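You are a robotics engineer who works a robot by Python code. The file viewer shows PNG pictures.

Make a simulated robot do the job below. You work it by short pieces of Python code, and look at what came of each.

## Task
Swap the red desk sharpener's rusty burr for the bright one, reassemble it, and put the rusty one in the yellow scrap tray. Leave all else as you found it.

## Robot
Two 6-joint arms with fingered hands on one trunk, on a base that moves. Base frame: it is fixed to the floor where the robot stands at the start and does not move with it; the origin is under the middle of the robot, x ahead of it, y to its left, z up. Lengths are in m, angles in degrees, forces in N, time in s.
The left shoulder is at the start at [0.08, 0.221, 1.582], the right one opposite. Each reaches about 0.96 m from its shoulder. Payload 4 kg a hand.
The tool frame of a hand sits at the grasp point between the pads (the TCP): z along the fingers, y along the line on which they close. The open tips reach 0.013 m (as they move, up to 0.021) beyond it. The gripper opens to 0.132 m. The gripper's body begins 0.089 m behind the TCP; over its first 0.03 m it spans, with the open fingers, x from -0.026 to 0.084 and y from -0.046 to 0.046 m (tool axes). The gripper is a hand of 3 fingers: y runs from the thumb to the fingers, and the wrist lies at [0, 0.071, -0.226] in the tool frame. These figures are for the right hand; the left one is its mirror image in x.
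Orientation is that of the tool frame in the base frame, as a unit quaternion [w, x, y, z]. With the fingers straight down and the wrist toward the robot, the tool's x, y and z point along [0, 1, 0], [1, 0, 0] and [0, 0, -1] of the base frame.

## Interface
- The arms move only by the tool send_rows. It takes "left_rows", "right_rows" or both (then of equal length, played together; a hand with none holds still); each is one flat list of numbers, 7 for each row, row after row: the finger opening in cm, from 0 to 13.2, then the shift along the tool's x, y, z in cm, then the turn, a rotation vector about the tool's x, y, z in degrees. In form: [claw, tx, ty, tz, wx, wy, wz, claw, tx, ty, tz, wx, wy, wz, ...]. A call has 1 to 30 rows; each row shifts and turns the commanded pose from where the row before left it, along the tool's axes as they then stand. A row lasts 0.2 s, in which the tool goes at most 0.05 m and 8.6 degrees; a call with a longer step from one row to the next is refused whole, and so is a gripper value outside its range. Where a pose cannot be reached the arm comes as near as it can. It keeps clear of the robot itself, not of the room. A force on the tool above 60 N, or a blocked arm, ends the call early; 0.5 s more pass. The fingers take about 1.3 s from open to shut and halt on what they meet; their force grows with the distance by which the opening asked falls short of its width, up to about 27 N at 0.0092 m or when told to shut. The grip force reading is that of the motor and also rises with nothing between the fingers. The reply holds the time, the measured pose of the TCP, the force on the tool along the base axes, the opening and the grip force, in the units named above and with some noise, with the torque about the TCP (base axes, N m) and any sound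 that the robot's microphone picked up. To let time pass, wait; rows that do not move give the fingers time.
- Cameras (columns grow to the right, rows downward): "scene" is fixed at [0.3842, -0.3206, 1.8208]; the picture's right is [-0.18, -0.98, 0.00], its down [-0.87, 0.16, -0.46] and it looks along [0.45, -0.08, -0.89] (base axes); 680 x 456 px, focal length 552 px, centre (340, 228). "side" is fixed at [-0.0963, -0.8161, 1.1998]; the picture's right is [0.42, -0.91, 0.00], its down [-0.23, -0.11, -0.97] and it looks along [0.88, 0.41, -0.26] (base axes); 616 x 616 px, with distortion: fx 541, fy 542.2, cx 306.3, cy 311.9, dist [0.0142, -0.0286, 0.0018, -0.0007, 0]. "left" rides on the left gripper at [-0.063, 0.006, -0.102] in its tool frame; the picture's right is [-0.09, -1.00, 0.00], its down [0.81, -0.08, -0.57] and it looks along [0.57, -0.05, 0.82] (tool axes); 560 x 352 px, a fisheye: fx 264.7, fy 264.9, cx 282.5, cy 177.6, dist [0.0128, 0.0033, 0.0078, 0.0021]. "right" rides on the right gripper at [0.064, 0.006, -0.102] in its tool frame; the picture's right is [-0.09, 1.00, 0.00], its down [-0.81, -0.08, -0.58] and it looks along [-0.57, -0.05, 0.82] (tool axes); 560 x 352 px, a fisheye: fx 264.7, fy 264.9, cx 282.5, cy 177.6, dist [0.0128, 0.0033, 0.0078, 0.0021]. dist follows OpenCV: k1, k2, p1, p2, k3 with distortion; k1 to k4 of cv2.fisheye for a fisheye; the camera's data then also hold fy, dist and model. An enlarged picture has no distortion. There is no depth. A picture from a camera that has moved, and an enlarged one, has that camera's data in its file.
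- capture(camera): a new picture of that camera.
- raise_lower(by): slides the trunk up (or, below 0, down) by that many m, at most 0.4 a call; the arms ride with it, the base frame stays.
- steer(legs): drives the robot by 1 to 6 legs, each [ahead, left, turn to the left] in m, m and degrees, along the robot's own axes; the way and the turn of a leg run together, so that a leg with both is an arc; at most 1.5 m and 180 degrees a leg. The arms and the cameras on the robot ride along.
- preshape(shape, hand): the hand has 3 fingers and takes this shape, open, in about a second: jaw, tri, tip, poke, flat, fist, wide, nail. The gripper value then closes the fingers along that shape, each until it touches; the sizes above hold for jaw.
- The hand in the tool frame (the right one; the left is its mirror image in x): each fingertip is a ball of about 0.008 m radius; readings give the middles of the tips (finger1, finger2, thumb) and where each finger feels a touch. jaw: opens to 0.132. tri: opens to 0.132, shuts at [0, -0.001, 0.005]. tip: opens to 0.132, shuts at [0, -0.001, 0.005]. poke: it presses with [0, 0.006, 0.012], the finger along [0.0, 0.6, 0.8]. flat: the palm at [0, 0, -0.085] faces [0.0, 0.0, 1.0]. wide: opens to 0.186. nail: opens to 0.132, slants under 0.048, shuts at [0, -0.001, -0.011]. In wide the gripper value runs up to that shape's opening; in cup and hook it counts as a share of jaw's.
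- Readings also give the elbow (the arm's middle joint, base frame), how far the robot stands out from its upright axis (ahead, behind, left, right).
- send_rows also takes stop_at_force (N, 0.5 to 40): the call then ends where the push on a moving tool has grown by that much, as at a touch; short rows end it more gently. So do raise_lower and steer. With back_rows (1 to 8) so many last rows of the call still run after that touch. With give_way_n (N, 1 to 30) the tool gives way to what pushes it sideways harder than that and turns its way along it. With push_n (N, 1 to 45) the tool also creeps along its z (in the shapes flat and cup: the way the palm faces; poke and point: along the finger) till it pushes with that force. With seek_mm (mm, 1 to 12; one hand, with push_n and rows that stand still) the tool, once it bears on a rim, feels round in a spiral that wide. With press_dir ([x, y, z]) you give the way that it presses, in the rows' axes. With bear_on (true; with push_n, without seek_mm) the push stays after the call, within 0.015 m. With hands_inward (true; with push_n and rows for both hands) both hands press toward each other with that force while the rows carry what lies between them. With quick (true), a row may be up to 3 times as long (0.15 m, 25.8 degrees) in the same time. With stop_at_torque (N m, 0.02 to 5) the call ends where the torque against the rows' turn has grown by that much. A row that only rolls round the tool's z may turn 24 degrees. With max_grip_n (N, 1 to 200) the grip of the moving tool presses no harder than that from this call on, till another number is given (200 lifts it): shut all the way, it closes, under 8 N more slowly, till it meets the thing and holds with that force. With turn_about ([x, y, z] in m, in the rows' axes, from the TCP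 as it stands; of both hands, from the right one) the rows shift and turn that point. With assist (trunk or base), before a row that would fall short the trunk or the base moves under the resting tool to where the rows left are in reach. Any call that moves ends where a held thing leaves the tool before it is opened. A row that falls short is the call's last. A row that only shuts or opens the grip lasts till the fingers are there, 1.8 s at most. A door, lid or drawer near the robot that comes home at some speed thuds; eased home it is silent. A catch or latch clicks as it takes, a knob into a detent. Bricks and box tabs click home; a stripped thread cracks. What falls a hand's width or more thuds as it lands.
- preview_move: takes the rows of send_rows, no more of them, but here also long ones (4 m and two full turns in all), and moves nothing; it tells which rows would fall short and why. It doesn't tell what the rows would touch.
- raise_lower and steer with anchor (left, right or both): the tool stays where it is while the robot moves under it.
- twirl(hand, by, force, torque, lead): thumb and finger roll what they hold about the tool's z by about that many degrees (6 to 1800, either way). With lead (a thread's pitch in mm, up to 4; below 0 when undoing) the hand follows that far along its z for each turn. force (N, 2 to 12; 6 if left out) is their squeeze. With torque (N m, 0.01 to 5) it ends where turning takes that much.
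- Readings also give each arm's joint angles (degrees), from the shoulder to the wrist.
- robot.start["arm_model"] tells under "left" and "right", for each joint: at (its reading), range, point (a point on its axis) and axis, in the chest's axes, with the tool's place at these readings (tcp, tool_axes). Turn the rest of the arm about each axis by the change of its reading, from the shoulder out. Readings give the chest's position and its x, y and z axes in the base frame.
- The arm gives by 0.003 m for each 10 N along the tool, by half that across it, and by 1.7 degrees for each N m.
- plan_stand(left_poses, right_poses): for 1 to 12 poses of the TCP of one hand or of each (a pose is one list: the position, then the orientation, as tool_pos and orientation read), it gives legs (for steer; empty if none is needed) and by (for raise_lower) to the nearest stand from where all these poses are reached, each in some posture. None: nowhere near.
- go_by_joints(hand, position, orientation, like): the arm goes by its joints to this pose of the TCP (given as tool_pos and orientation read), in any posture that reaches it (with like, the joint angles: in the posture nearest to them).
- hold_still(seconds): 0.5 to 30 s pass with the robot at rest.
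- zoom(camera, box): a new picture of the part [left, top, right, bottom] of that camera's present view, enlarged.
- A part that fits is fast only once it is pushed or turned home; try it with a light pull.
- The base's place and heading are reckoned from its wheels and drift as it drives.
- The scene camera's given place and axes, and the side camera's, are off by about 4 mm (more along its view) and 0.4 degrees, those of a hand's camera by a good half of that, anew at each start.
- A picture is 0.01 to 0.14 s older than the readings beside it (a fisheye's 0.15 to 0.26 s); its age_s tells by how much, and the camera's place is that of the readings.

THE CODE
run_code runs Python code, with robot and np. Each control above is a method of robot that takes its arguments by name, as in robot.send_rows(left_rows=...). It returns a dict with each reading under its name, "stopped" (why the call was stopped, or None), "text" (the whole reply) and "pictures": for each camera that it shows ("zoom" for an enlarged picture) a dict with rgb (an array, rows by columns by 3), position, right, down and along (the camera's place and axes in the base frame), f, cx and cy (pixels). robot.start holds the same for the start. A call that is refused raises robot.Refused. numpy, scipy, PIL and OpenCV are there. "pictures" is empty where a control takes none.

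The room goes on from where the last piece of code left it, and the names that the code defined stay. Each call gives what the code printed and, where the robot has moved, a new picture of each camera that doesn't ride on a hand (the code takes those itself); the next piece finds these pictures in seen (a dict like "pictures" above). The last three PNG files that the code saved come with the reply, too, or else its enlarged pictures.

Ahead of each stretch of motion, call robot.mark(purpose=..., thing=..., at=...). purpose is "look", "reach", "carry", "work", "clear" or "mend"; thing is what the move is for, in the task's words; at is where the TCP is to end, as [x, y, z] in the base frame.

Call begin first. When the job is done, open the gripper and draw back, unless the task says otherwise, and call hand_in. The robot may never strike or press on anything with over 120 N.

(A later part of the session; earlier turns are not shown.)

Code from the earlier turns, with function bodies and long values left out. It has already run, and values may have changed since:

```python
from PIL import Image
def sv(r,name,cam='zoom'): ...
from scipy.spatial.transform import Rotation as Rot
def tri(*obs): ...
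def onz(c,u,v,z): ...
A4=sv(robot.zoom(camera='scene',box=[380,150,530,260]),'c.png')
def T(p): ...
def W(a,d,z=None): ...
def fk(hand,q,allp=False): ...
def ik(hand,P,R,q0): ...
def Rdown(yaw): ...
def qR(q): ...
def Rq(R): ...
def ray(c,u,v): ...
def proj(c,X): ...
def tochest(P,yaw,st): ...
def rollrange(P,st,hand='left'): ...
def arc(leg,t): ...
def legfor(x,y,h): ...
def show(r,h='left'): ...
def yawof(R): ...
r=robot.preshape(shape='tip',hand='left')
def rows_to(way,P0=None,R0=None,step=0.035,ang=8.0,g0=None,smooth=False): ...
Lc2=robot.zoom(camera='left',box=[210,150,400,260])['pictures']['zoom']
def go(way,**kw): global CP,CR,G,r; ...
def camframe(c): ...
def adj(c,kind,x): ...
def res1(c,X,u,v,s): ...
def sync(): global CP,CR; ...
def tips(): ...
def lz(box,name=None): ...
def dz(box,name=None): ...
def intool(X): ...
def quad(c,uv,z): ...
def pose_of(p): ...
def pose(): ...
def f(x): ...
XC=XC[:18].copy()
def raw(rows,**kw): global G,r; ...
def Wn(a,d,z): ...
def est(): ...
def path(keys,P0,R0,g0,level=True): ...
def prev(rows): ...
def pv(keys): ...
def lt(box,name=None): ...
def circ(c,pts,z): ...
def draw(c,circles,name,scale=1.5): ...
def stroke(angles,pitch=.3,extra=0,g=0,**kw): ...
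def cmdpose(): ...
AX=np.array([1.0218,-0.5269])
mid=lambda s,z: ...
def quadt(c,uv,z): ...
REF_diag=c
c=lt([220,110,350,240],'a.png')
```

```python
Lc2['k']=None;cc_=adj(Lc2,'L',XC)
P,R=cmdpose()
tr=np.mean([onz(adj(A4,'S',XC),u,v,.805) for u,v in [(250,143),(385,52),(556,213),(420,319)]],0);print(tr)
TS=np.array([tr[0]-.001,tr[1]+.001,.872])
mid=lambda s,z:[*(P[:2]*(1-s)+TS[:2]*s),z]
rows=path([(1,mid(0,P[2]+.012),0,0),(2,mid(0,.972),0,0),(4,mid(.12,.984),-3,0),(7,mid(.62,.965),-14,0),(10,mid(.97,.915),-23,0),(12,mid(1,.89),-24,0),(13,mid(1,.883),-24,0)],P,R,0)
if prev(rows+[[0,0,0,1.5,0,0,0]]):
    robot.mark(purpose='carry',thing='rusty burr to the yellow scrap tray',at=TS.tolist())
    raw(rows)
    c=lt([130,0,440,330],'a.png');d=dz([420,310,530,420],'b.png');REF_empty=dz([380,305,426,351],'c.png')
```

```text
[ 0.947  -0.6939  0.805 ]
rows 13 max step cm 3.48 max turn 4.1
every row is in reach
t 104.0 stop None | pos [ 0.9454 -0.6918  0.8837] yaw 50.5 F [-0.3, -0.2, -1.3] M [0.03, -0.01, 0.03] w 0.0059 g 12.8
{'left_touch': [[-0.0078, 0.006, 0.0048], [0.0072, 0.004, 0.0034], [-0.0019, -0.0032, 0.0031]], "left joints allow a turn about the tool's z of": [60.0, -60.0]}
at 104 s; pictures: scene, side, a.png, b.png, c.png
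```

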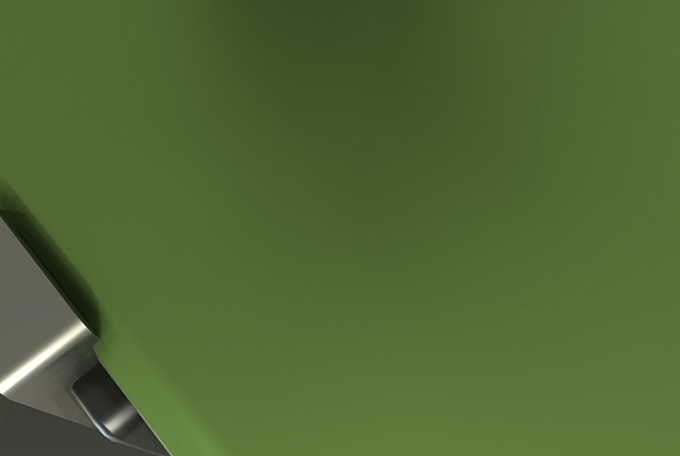

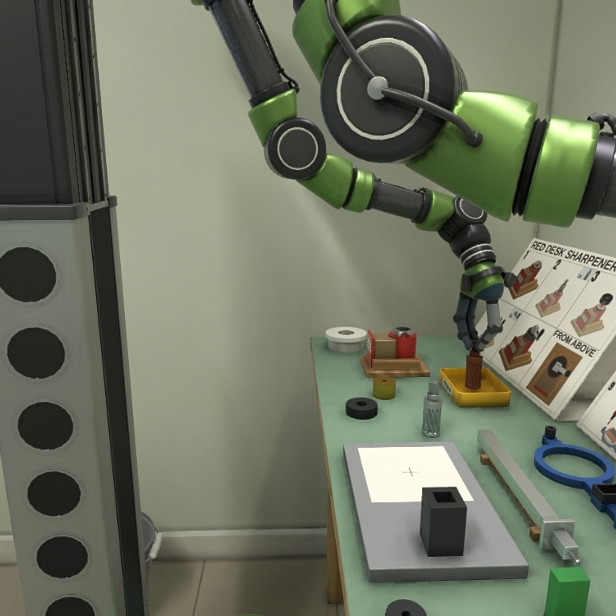

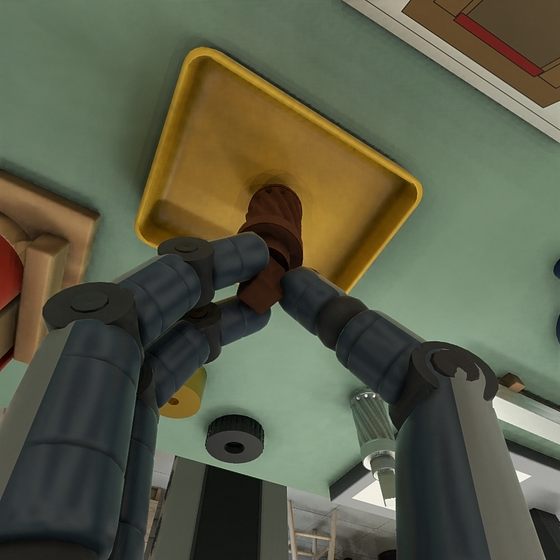

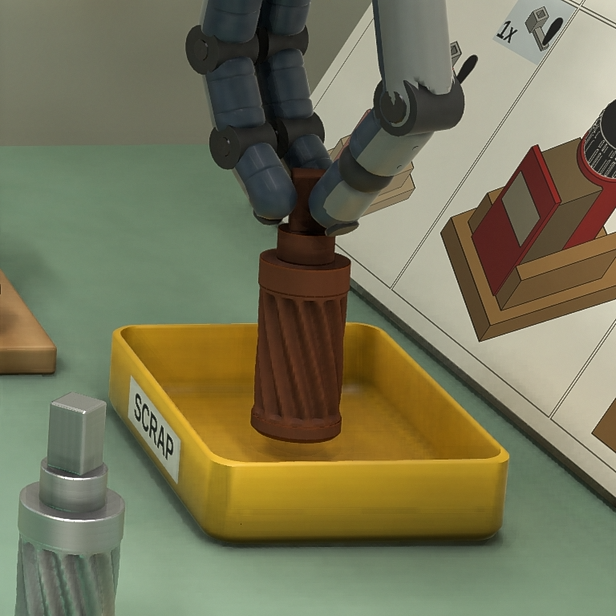

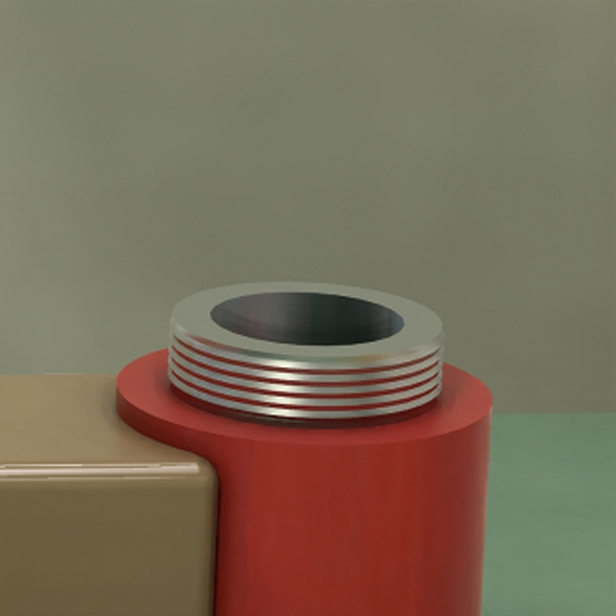

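```python
HANG=lt([230,40,350,160],'c.png')
raw([[0,0,0,.4,0,0,0]]+[[0,0,0,.2,0,0,0]]*6,stop_at_force=2.5)
print(est()[0])
if r['stopped']:
    P,R=cmdpose()
    robot.mark(purpose='clear',thing='rusty burr',at=(P+[0,0,.004]).tolist())
    raw([[3.0,0,0,0,0,0,0],[3.2,0,0,-.4,0,0,0]])
d=dz([420,310,530,420],'b.png')
NB=lt([330,220,420,310],'a.png')
```

```text
t 105.9 stop stopped in row 7 (left hand): the force on the tool changed by as much as was asked; the commanded pose now lies on the row's line, as far along as the tool got | pos [ 0.9449 -0.6919  0.8721] yaw 50.5 F [-0.3, -0.9, 0.3] M [-0.03, -0.02, 0.01] w 0.0057 g 13.1
{'left_touch': [[-0.0075, 0.006, 0.0046], [0.0066, 0.0049, 0.0033], [-0.0022, -0.0041, 0.0022]], "left joints allow a turn about the tool's z of": [50.0, -60.0], 'stopped in row 7 (left hand)': "the force on the tool changed by as much as was asked; the commanded pose now lies on the row's line, as far along as the tool got"}
[ 0.945  -0.692   0.8724]
t 107.6 stop None | pos [ 0.9455 -0.6915  0.8767] yaw 50.5 F [1.1, -0.2, 0.2] M [0.03, 0.01, -0.02] w 0.0293 g 0.1
{"left joints allow a turn about the tool's z of": [60.0, -60.0]}
at 108 s; pictures: scene, side, c.png, b.png, a.png
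```

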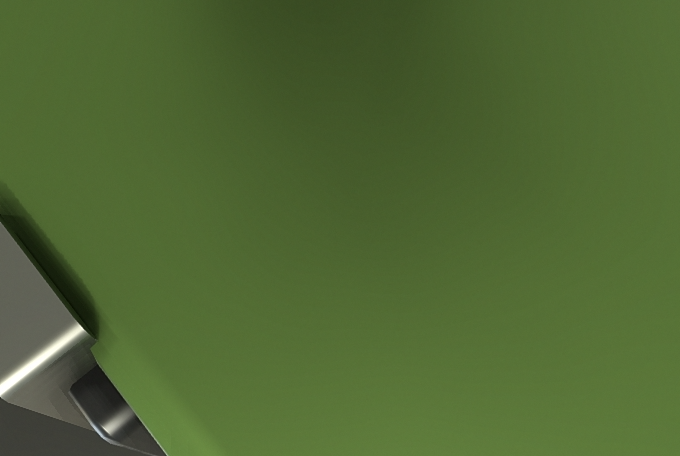

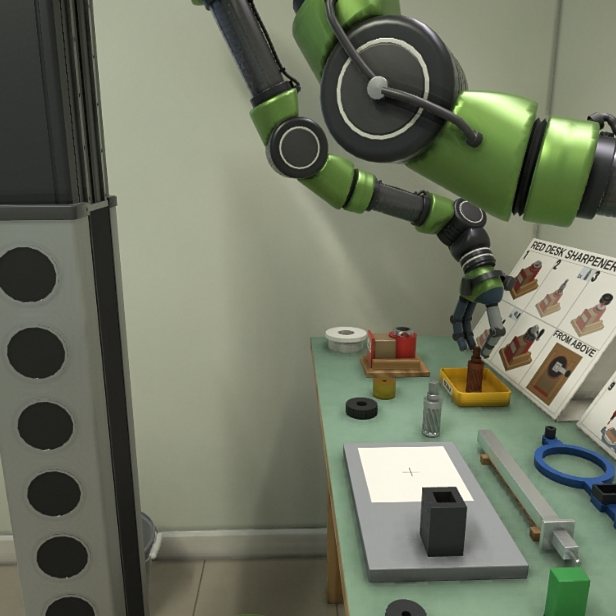

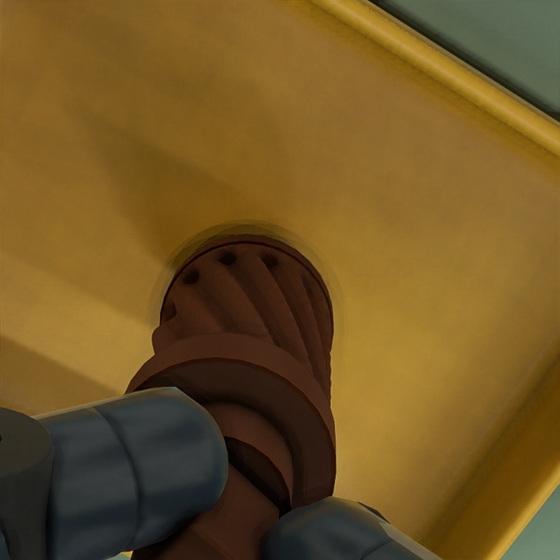

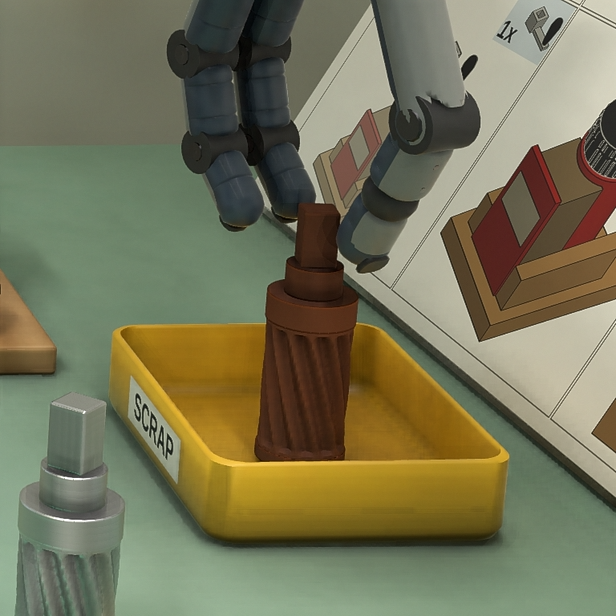

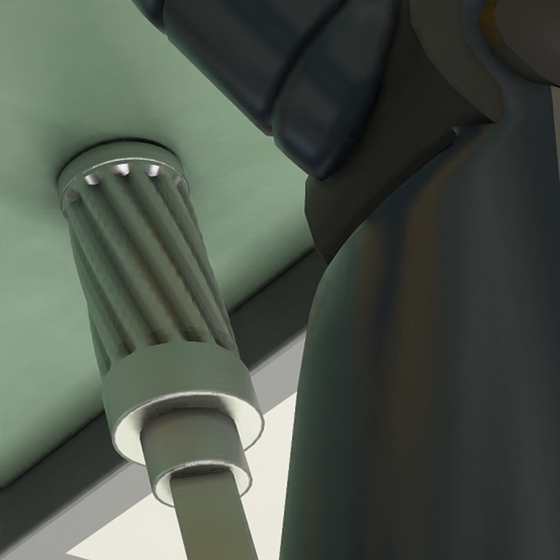

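```python
P,R=cmdpose();NBP=np.array([.7427,-.656])-.0032*Rdown(27.7)[:2,1];dy=27.7-yawof(R)
mid=lambda s,z:[*(P[:2]*(1-s)+NBP*s),z]
rows=path([(2,mid(0,.902),0,3.2),(4,mid(.18,.915),dy*.25,3.2),(7,mid(.75,.912),dy*.8,3.2),(9,mid(.98,.9),dy,3.2),(10,mid(1,.893),dy,3.2)],P,R,3.2)
if prev(rows+[[3,0,0,2.6,0,0,0]]):
    robot.mark(purpose='reach',thing='bright burr',at=[*NBP.tolist(),.868])
    raw(rows)
    print(cmdpose()[0],est()[0],est()[1][:,2])
    c=lt([210,40,360,190],'a.png');d=dz([395,345,475,445],'b.png')
```

```text
rows 10 max step cm 4.52 max turn 4.65
every row is in reach
t 110.1 stop None | pos [ 0.7405 -0.6581  0.8929] yaw 28.2 F [-0.4, -0.4, 0.1] M [-0.02, 0.03, 0.02] w 0.0293 g 0.1
{"left joints allow a turn about the tool's z of": [100.0, -60.0]}
[ 0.7399 -0.6575  0.8928] [ 0.7401 -0.6578  0.8931] [ 0.0063  0.0037 -1.    ]
at 110 s; pictures: scene, side, a.png, b.png
```

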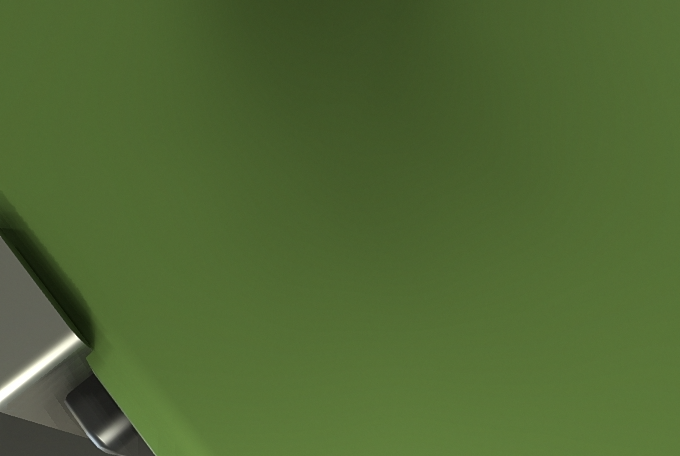

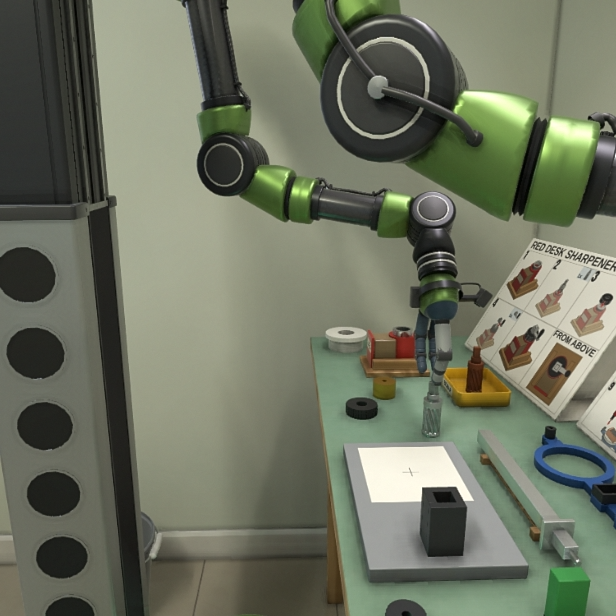

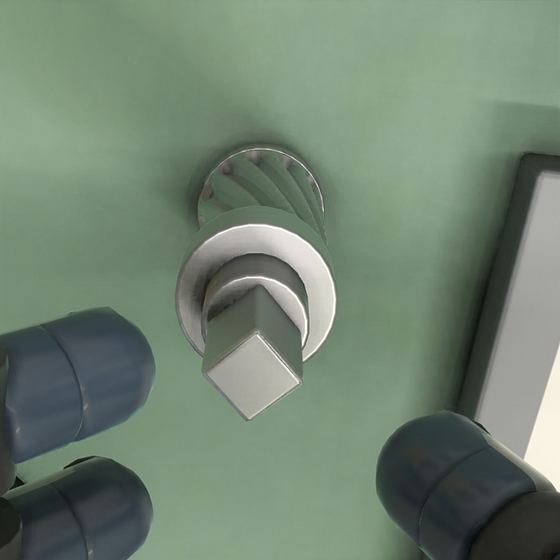

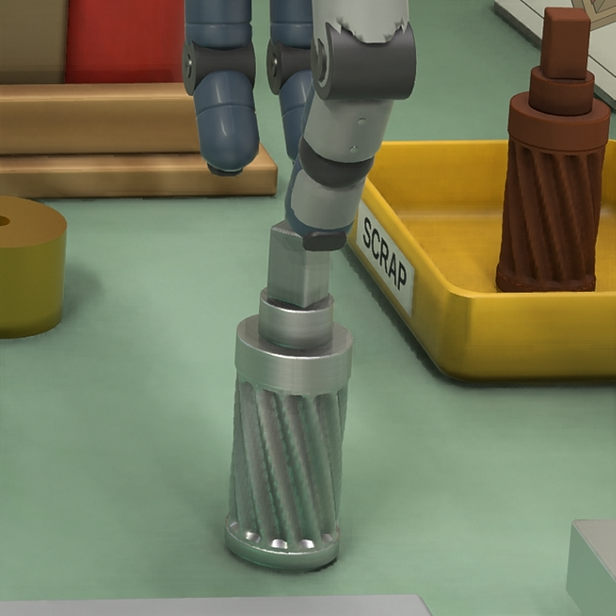

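```python
for z in (.019,.02,.021): quadt(c,[(256,329),(304,381),(248,422),(201,372)],z)
for z in (.050,.051,.052): print(z,circ(c,[(176,303),(200,245),(257,224),(315,249),(337,303),(323,342),(190,343)],z))
print(circ(c,[(197,210),(212,168),(260,147),(305,165),(325,212)],.110))
print('ref');quadt(REF_diag,[(232,188),(305,258),(226,316),(151,250)],-.0045)
```

```text
z 0.019 centre [-0.0054  0.0017  0.019 ] [(0.0112, -45.8), (0.0113, 45.5), (0.0112, 135.8), (0.011, -134.6)]
z 0.02 centre [-0.0049  0.0017  0.02  ] [(0.0113, -45.8), (0.0114, 45.5), (0.0113, 135.8), (0.0111, -134.6)]
z 0.021 centre [-0.0044  0.0017  0.021 ] [(0.0114, -45.8), (0.0115, 45.5), (0.0114, 135.8), (0.0111, -134.6)]
0.05 (array([-0.0048,  0.0014]), np.float64(0.014594974081046784), np.float64(7.88768879362541e-05))
0.051 (array([-0.0044,  0.0014]), np.float64(0.014690242756696649), np.float64(7.939175672679348e-05))
0.052 (array([-0.004 ,  0.0014]), np.float64(0.01478551143234652), np.float64(7.990662551733258e-05))
(array([-0.0037,  0.001 ]), np.float64(0.015332227094051772), np.float64(9.433491250454034e-05))
ref
z -0.0045 centre [-0.0006  0.0029 -0.0045] [(0.0116, -46.8), (0.0117, 43.2), (0.0118, 133.2), (0.0117, -135.8)]
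at 110 s; pictures: none, as the robot has not moved
```

```python
raw([[3.0,-.35,-.08,.7,.2,0,0],[2.8,-.15,-.05,1.1,.2,0,.3],[2.6,0,0,.65,0,0,0]])
print(cmdpose()[0],est()[0],est()[1][:,2])
c=lt([220,110,350,240],'a.png');d=dz([395,345,475,445],'b.png')
```

```text
t 111.2 stop None | pos [ 0.7414 -0.662   0.8697] yaw 27.5 F [0.6, 0.0, -0.2] M [0.02, -0.03, -0.01] w 0.0252 g 0.2
{"left joints allow a turn about the tool's z of": [290.0, -60.0]}
[ 0.7416 -0.663   0.8684] [ 0.7398 -0.662   0.8696] [-0.0047 -0.0024 -1.    ]
at 111 s; pictures: scene, side, a.png, b.png
```

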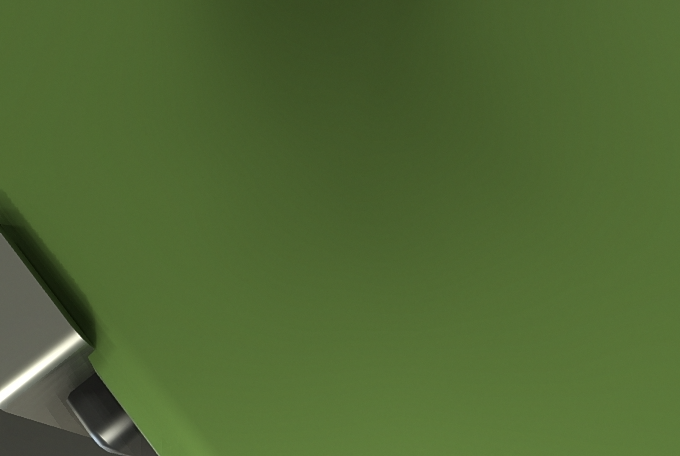

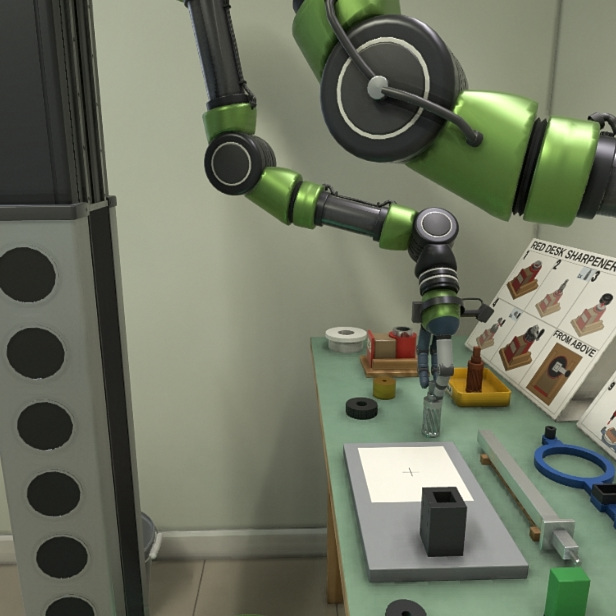

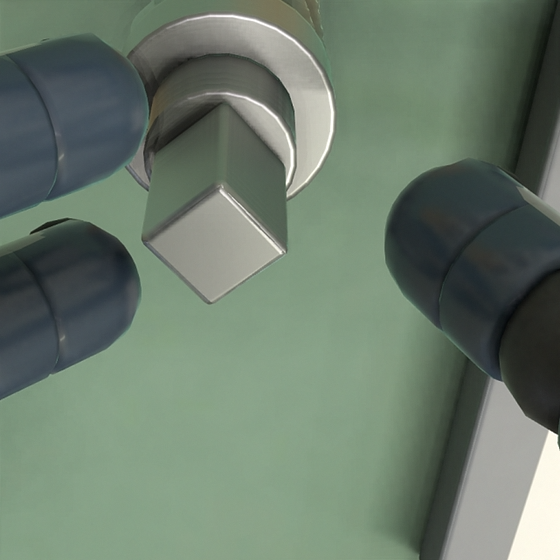

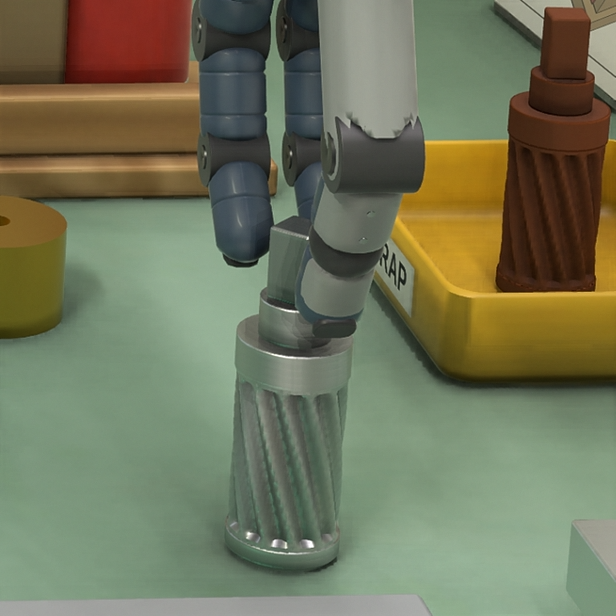

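```python
for z in (-.002,-.003,-.004): H=quadt(c,[(219,181),(289,252),(211,305),(140,240)],z)
raw([[2.0,-.03,.12,.1,0,0,0],[0,0,0,0,0,0,0],[0,0,0,0,0,0,0],[0,0,0,0,0,0,0]],max_grip_n=12)
print(r['left_fingertips'])
c=lt([220,110,350,240],'a.png');d=dz([395,345,475,445],'b.png')
```

```text
z -0.002 centre [ 0.0001  0.0044 -0.002 ] [(0.0116, -45.0), (0.0114, 45.7), (0.0115, 134.4), (0.0115, -134.9)]
z -0.003 centre [-0.0006  0.0044 -0.003 ] [(0.0115, -45.0), (0.0113, 45.7), (0.0114, 134.4), (0.0114, -134.9)]
z -0.004 centre [-0.0012  0.0044 -0.004 ] [(0.0114, -45.0), (0.0111, 45.7), (0.0113, 134.4), (0.0113, -134.9)]
t 112.7 stop None | pos [ 0.7411 -0.6618  0.8673] yaw 27.5 F [-0.4, -0.9, 0.4] M [0.03, -0.02, 0.04] w 0.0049 g 8.1
{'left_mean force': [0.16, 0.14, 0.36], 'left_touch': [[-0.0069, 0.0051, 0.0046], [0.0079, 0.0077, 0.0051], [0.0009, -0.004, 0.0042]], 'right_mean force': [-0.07, -0.24, -0.02], "left joints allow a turn about the tool's z of": [290.0, -60.0]}
[[-0.0118, 0.0097, 0.0046], [0.0117, 0.0107, 0.0046], [0.0, -0.0101, 0.004]]
at 113 s; pictures: scene, side, a.png, b.png
```

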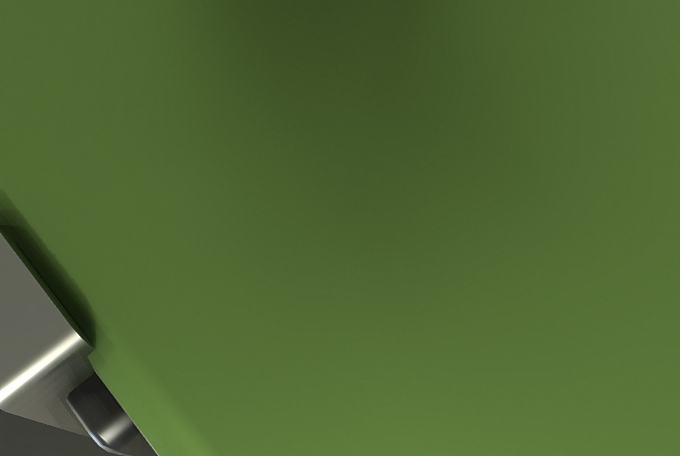

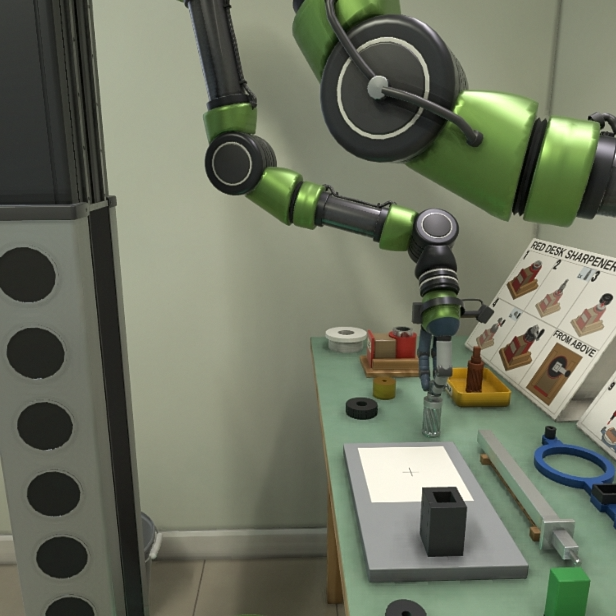

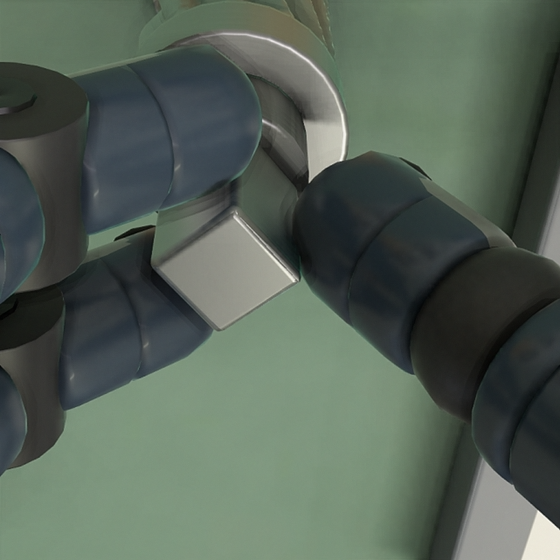

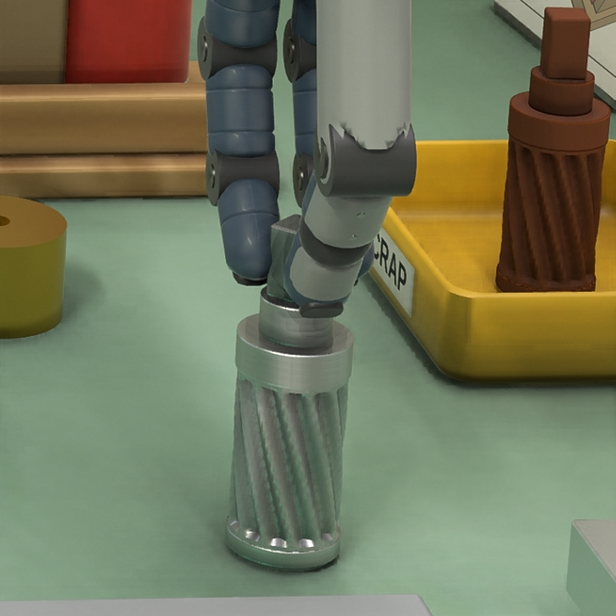

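```python
robot.mark(purpose='carry',thing='bright burr',at=[1.0215,-.531,.965])
raw([[0,0,0,-.3,0,0,0],[0,0,0,-1.0,0,0,0]],max_grip_n=13)
print(r['left_fingertips'])
c=lt([220,110,350,240],'a.png');d=dz([395,345,475,445],'b.png');H2=lt([230,40,350,160],'c.png')
```

```text
t 114.1 stop None | pos [ 0.743  -0.663   0.8818] yaw 27.5 F [0.7, 0.2, -1.0] M [-0.01, 0.0, 0.03] w 0.0035 g 12.8
{'left_touch': [[-0.0068, 0.0051, 0.0037], [0.0076, 0.0066, 0.0051], [0.0025, -0.0028, 0.0038]], "left joints allow a turn about the tool's z of": [290.0, -60.0]}
[[-0.0125, 0.0084, 0.0058], [0.0124, 0.0114, 0.0059], [0.0001, -0.0088, 0.0041]]
at 114 s; pictures: scene, side, a.png, b.png, c.png
```

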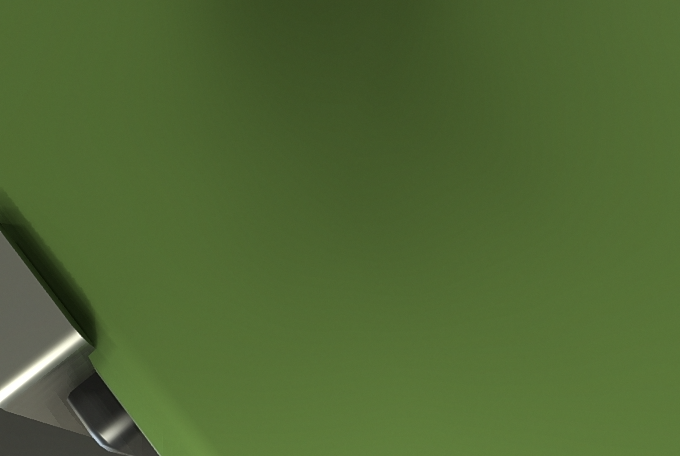

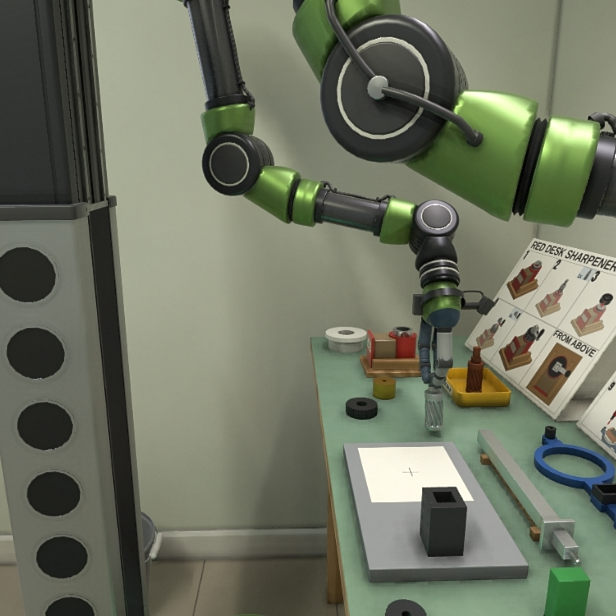

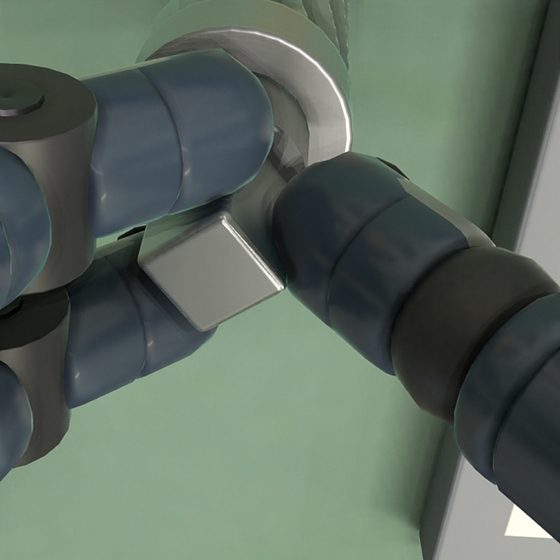

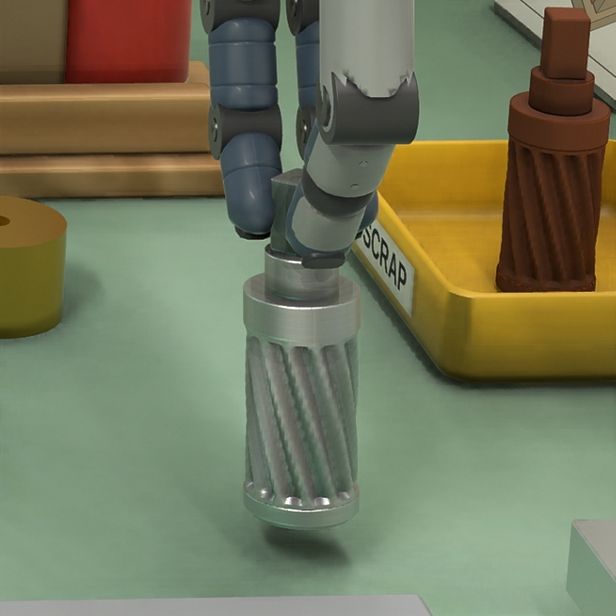

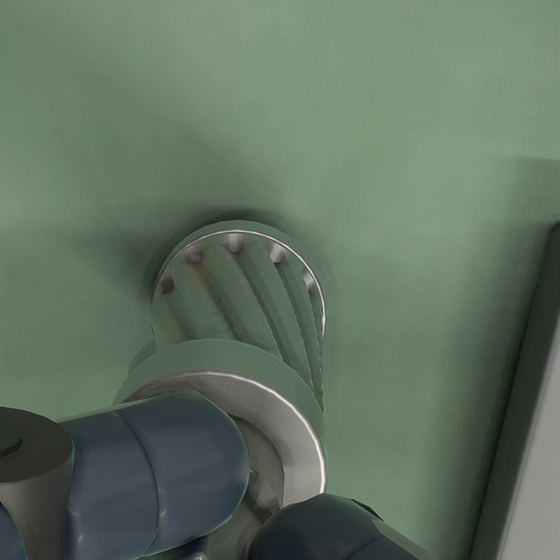

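```python
P,R=cmdpose();dy=80-yawof(R);TG=AX-.003*Rdown(80)[:2,1]
mid=lambda s,z:[*(P[:2]*(1-s)+TG*s),z]
rows=path([(2,mid(.03,.905),3,0),(5,mid(.28,.955),dy*.38,0),(9,mid(.75,.979),dy*.8,0),(12,mid(.97,.977),dy*.98,0),(14,mid(1,.968),dy,0)],P,R,0)
if prev(rows):
    raw(rows,max_grip_n=7)
    print(r['left_fingertips'],cmdpose()[0],est()[0],est()[1][:,2])
    c=lt([220,110,350,240],'a.png');d=dz([365,270,445,350],'b.png');H2=lt([225,30,345,150],'c.png')
```

```text
rows 14 max step cm 4.02 max turn 6.43
every row is in reach
t 117.4 stop None | pos [ 1.0218 -0.5295  0.9674] yaw 80.2 F [-0.2, 0.3, -0.8] M [-0.04, 0.02, -0.01] w 0.0029 g 7.6
{'left_touch': [[-0.0073, 0.0036, 0.0048], [0.0077, 0.0075, 0.0046], [0.0019, -0.0029, 0.0047]], "left joints allow a turn about the tool's z of": [60.0, -50.0]}
[[-0.0125, 0.0084, 0.0058], [0.0125, 0.0108, 0.0046], [0.0008, -0.0095, 0.0043]] [ 1.022  -0.5299  0.9682] [ 1.0214 -0.5292  0.9681] [ 0.0004  0.0021 -1.    ]
at 117 s; pictures: scene, side, a.png, b.png, c.png
```

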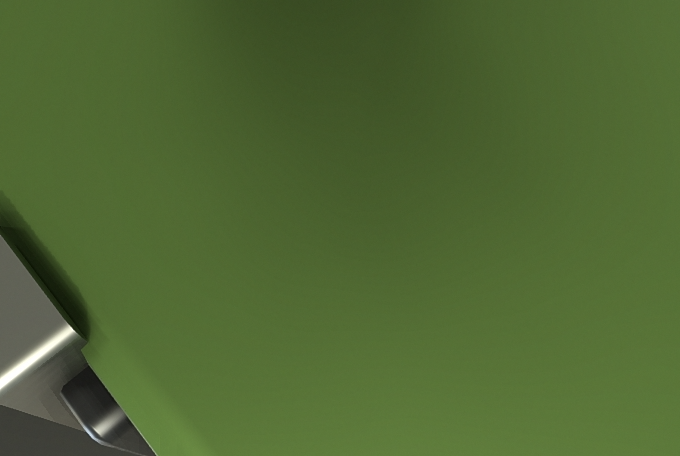

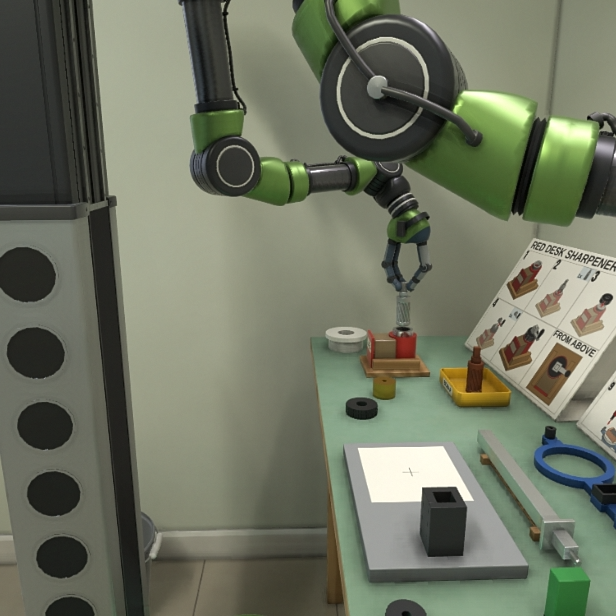

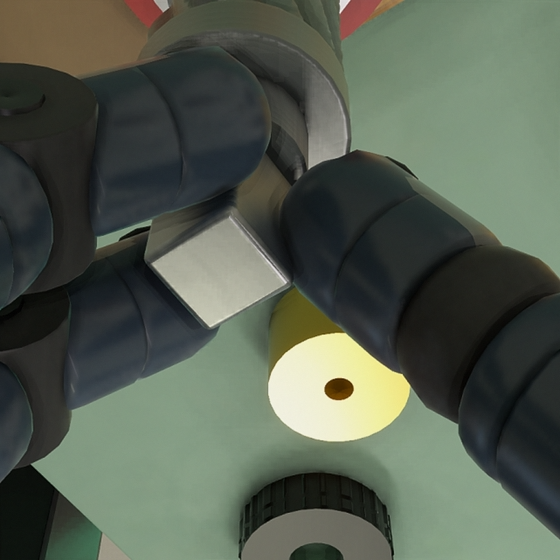

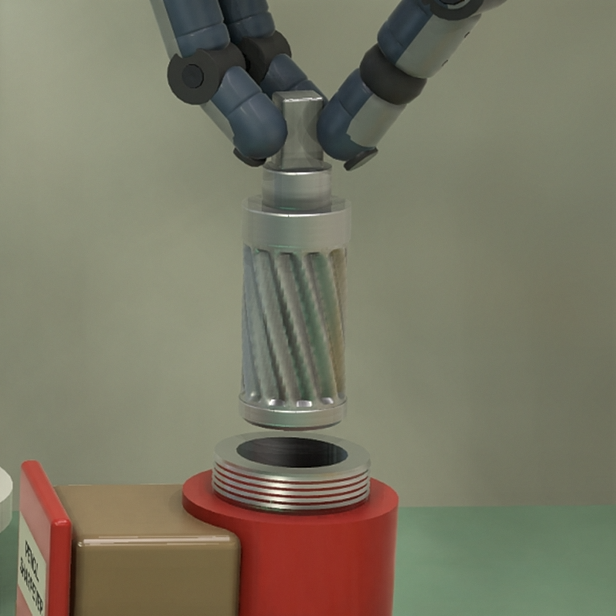

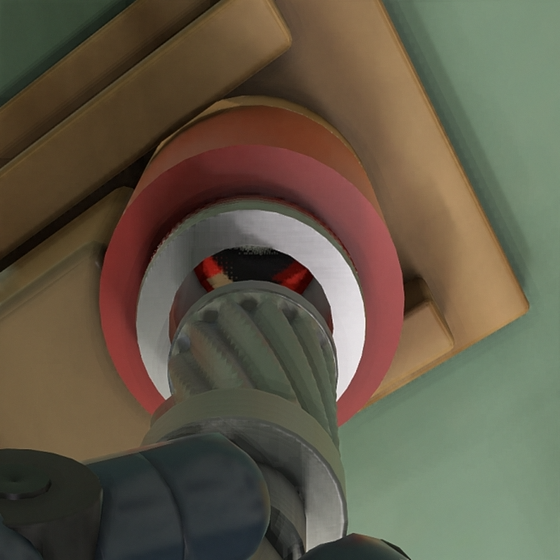

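```python
H3=lt([245,65,315,135],'a.png');D3=dz([385,311,421,347],'b.png');D4=dz([385,278,421,314],'c.png')
```

```text
at 117 s; pictures: a.png, b.png, c.png
```

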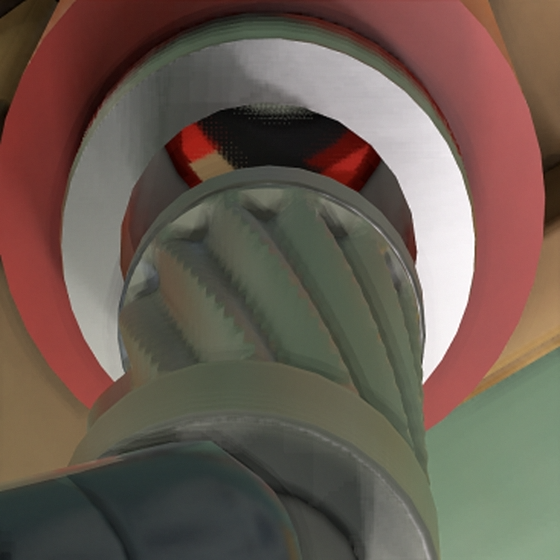

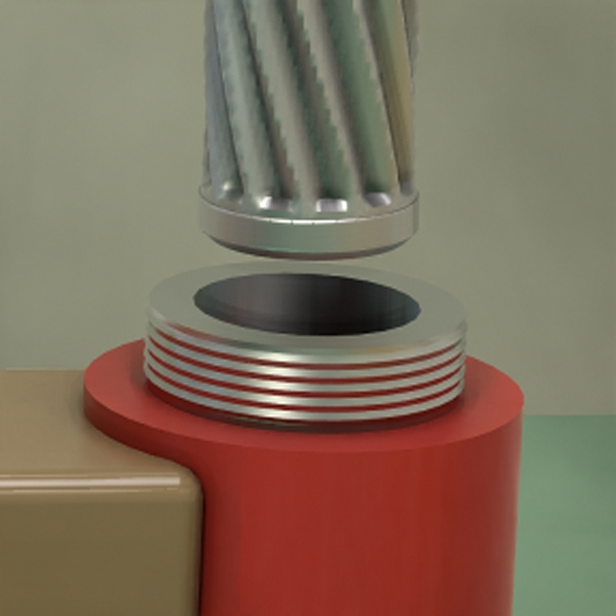

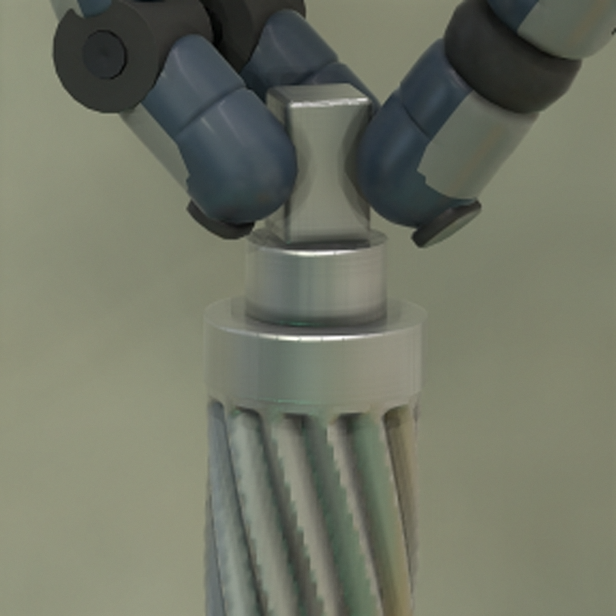

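```python
Pt,Rt=H3['P'],H3['R'];zb=Pt[2]-.869;print('bore z in tool',zb)
bo,rb,e=circ(H3,[(121,240),(128,195),(165,143),(215,113),(270,103),(330,116),(380,158),(410,205),(419,255)],zb);print('bore',bo,rb,e)
bo2,rb2,e=circ(H3,[(62,240),(90,135),(165,62),(270,39),(370,68),(445,145),(475,250),(455,345),(85,345)],zb);print('neck',bo2,rb2,e)
zf=zb-(305-196)*.00014/.966
fo,rf,e=circ(H3,[(119,305),(135,255),(175,208),(225,188),(270,183),(330,197),(385,240),(415,290),(424,335)],zf);print('foot',zf,fo,rf,e)
def w(c):
    c=dict(c);c['position']=c['P']+c['R']@c['position']
    for k in ('right','down','along'): c[k]=c['R']@c[k]
    return c
Hw=w(H3);cw=w(c)
B,_=tri((Hw,*proj(H3,[*bo2,zb])),(D3,307,305));print('bore',B,_)
Fo,_=tri((Hw,*proj(H3,[*fo,zf])),(D3,309,196));print('foot',Fo-B,_)
H=quadt(c,[(232,204),(294,283),(210,330),(143,259)],-.005)
Tp,_=tri((cw,*proj(c,H.mean(0))),(D4,319,92));print('top',Tp-B,_)
ax=(Tp-Fo)/np.linalg.norm(Tp-Fo);print('axis',ax,np.degrees(np.arccos(ax[2])),np.linalg.norm(Tp-Fo))
```

```text
bore z in tool 0.09976629889096933
bore [-0.0016  0.0018] 0.015814953010777774 0.00013052310307845708
neck [-0.0015  0.0019] 0.021961768633155996 0.00017472605142981288
foot 0.08396919744169397 [0.0015 0.0014] 0.015374810330551878 0.00017412432538281683
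bore [ 1.0234 -0.5271  0.8705] [0.0002, 0.0002]
foot [-0.0027 -0.0001  0.0164] [0.0001, 0.0001]
z -0.005 centre [ 0.0013  0.0037 -0.005 ] [(0.0119, -38.5), (0.0113, 50.5), (0.0118, 139.1), (0.0118, -130.3)]
top [-0.0032  0.0023  0.1031] [0.0004, 0.0004]
axis [-0.0052  0.0282  0.9996] 1.6452155442455572 0.08674647368225548
at 117 s; pictures: none, as the robot has not moved
```

```python
def steps(P0,R0,P1,R1,n,g):
    rows=[];P,R=P0,R0;rv=Rot.from_matrix(R1@R0.T).as_rotvec()
    for i in range(1,n+1):
        Pi=P0+(P1-P0)*i/n;Ri=Rot.from_rotvec(rv*i/n).as_matrix()@R0
        rows.append([g,*(R.T@(Pi-P)*100),*np.degrees(Rot.from_matrix(R.T@Ri).as_rotvec())]);P,R=Pi,Ri
    return rows
k=np.cross(ax,[0,0,1]);Q=Rot.from_rotvec(k/np.linalg.norm(k)*np.arccos(ax[2])).as_matrix()
Q=Rot.from_euler('z',-1.2,degrees=True).as_matrix()@Q
Fn=np.r_[B[:2],Fo[2]-.0075]
P1=Fn+Q@(Pt-Fo);print(P1-Pt)
robot.mark(purpose='carry',thing='bright burr',at=[float(P1[0]),float(P1[1]),.8955])
raw(steps(Pt,Rt,P1,Q@Rt,2,0))
H3=lt([245,65,315,135],'a.png');D3=dz([385,311,421,347],'b.png');D4=dz([385,278,421,314],'c.png')
```

```text
[ 0.0031 -0.0022 -0.0076]
t 118.3 stop None | pos [ 1.0245 -0.5333  0.9594] yaw 78.7 F [-0.2, -0.2, -0.8] M [-0.01, -0.04, 0.0] w 0.0029 g 7.3
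{'left_touch': [[-0.0076, 0.0042, 0.005], [0.0083, 0.0077, 0.0054], [0.0016, -0.0034, 0.0043]], "left joints allow a turn about the tool's z of": [60.0, -50.0]}
at 118 s; pictures: scene, side, a.png, b.png, c.png
```

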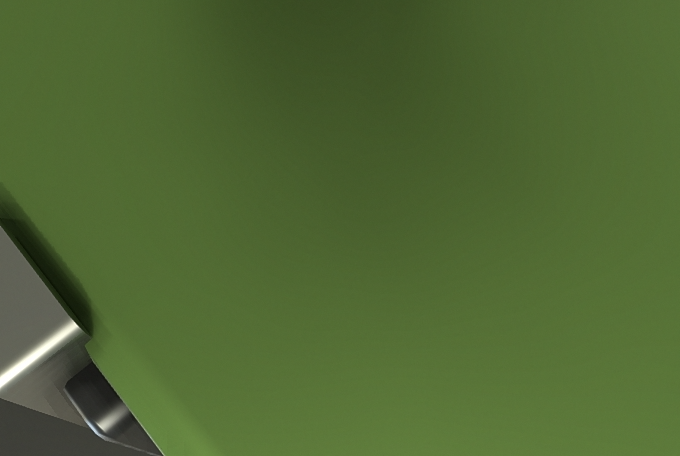

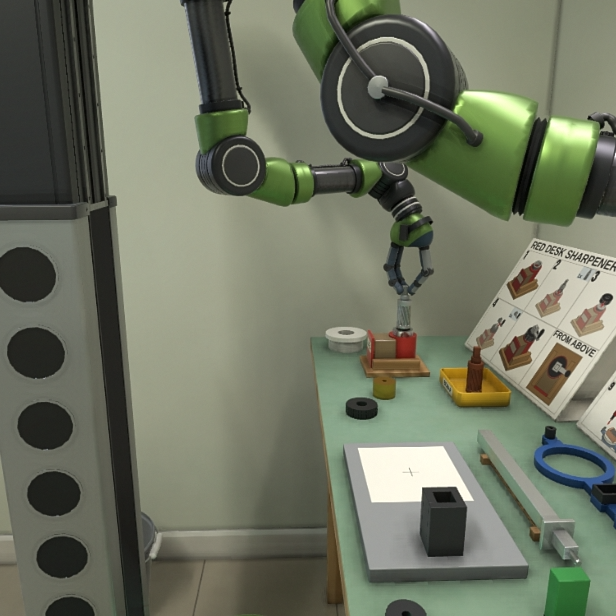

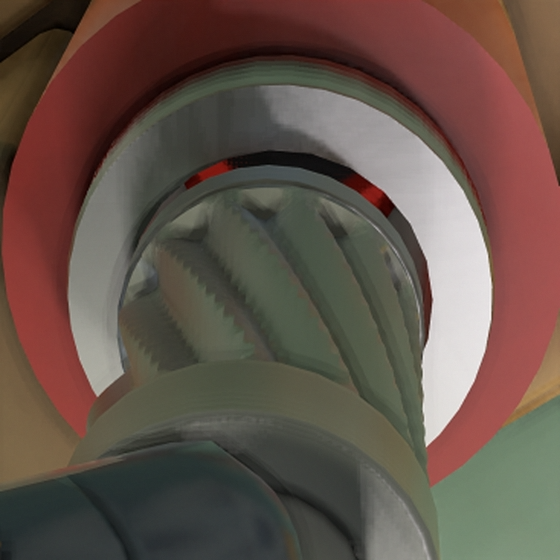

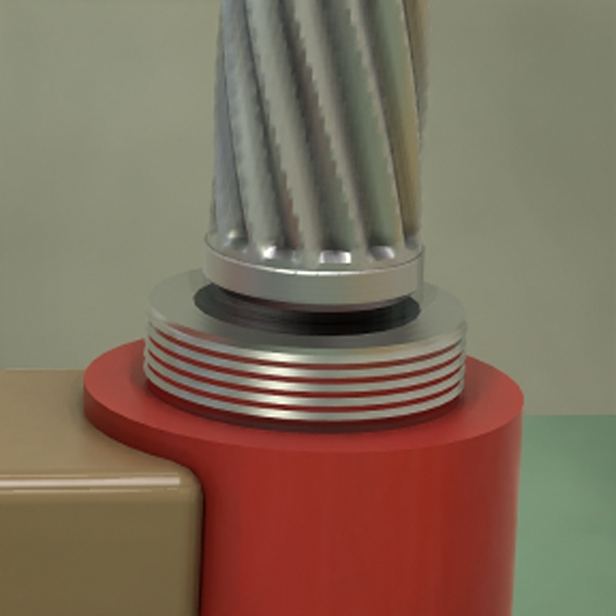

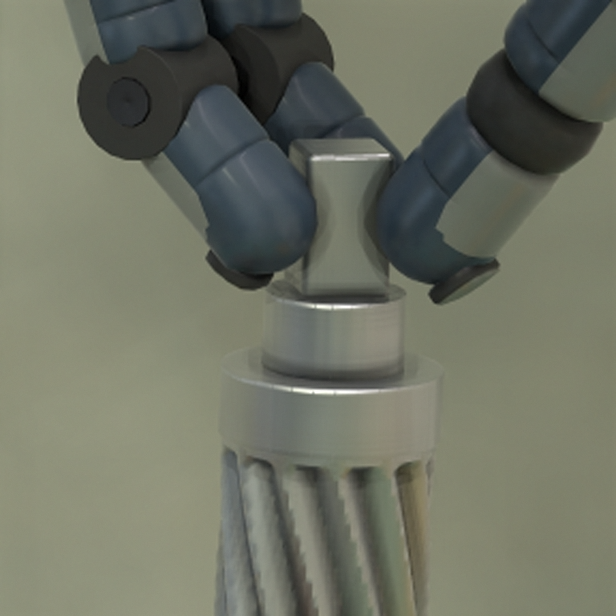

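```python
Pt,Rt=H3['P'],H3['R'];zb=zf+(305-248)*.00014/.966
bo2,rb2,e=circ(H3,[(68,290),(95,192),(180,108),(285,84),(385,112),(460,190),(493,295),(472,400),(90,395)],zb);print('neck',bo2,rb2,e)
Hw=w(H3)
B,_=tri((Hw,*proj(H3,[*bo2,zb])),(D3,307,305));print('bore',B,_)
Fo,_=tri((Hw,*proj(H3,[*fo,zf])),(D3,314,248));print('foot',Fo-B,_)
print('hand only',Rt@np.r_[fo-bo2,zf-zb])
off=((Fo-B)[:2]+(Rt@np.r_[fo-bo2,zf-zb])[:2])/2
dn=Rt.T@np.array([0,0,-1.]);lat=Rt.T@np.r_[-off,0]*100;print(lat)
if np.linalg.norm(lat)<.15:
    robot.mark(purpose='work',thing='bright burr',at=[1.0235,-.531,.8955])
    raw([[0,*(lat+dn*.15),0,0,0]]+[[0,*(dn*.25),0,0,0]]*3+[[0,*(dn*.45),0,0,0]]*2,stop_at_force=3)
    D3=dz([375,290,435,350],'b.png');c=lt([220,110,350,240],'a.png')
```

```text
neck [0.0013 0.0003] 0.02213836495636004 0.00020562833315272388
bore [ 1.0227 -0.5272  0.8707] [0.0002, 0.0002]
foot [0.0003 0.0002 0.0083] [0.0005, 0.0005]
hand only [0.0001 0.0009 0.0083]
[ 0.0051 -0.0587 -0.0017]
t 120.0 stop None | pos [ 1.0255 -0.5324  0.9421] yaw 78.7 F [-0.3, -0.2, -1.4] M [-0.03, -0.01, -0.01] w 0.0029 g 6.9
{'left_touch': [[-0.007, 0.0036, 0.0049], [0.0087, 0.0067, 0.0049], [0.0016, -0.0042, 0.0041]], "left joints allow a turn about the tool's z of": [70.0, -50.0]}
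at 120 s; pictures: scene, side, b.png, a.png
```

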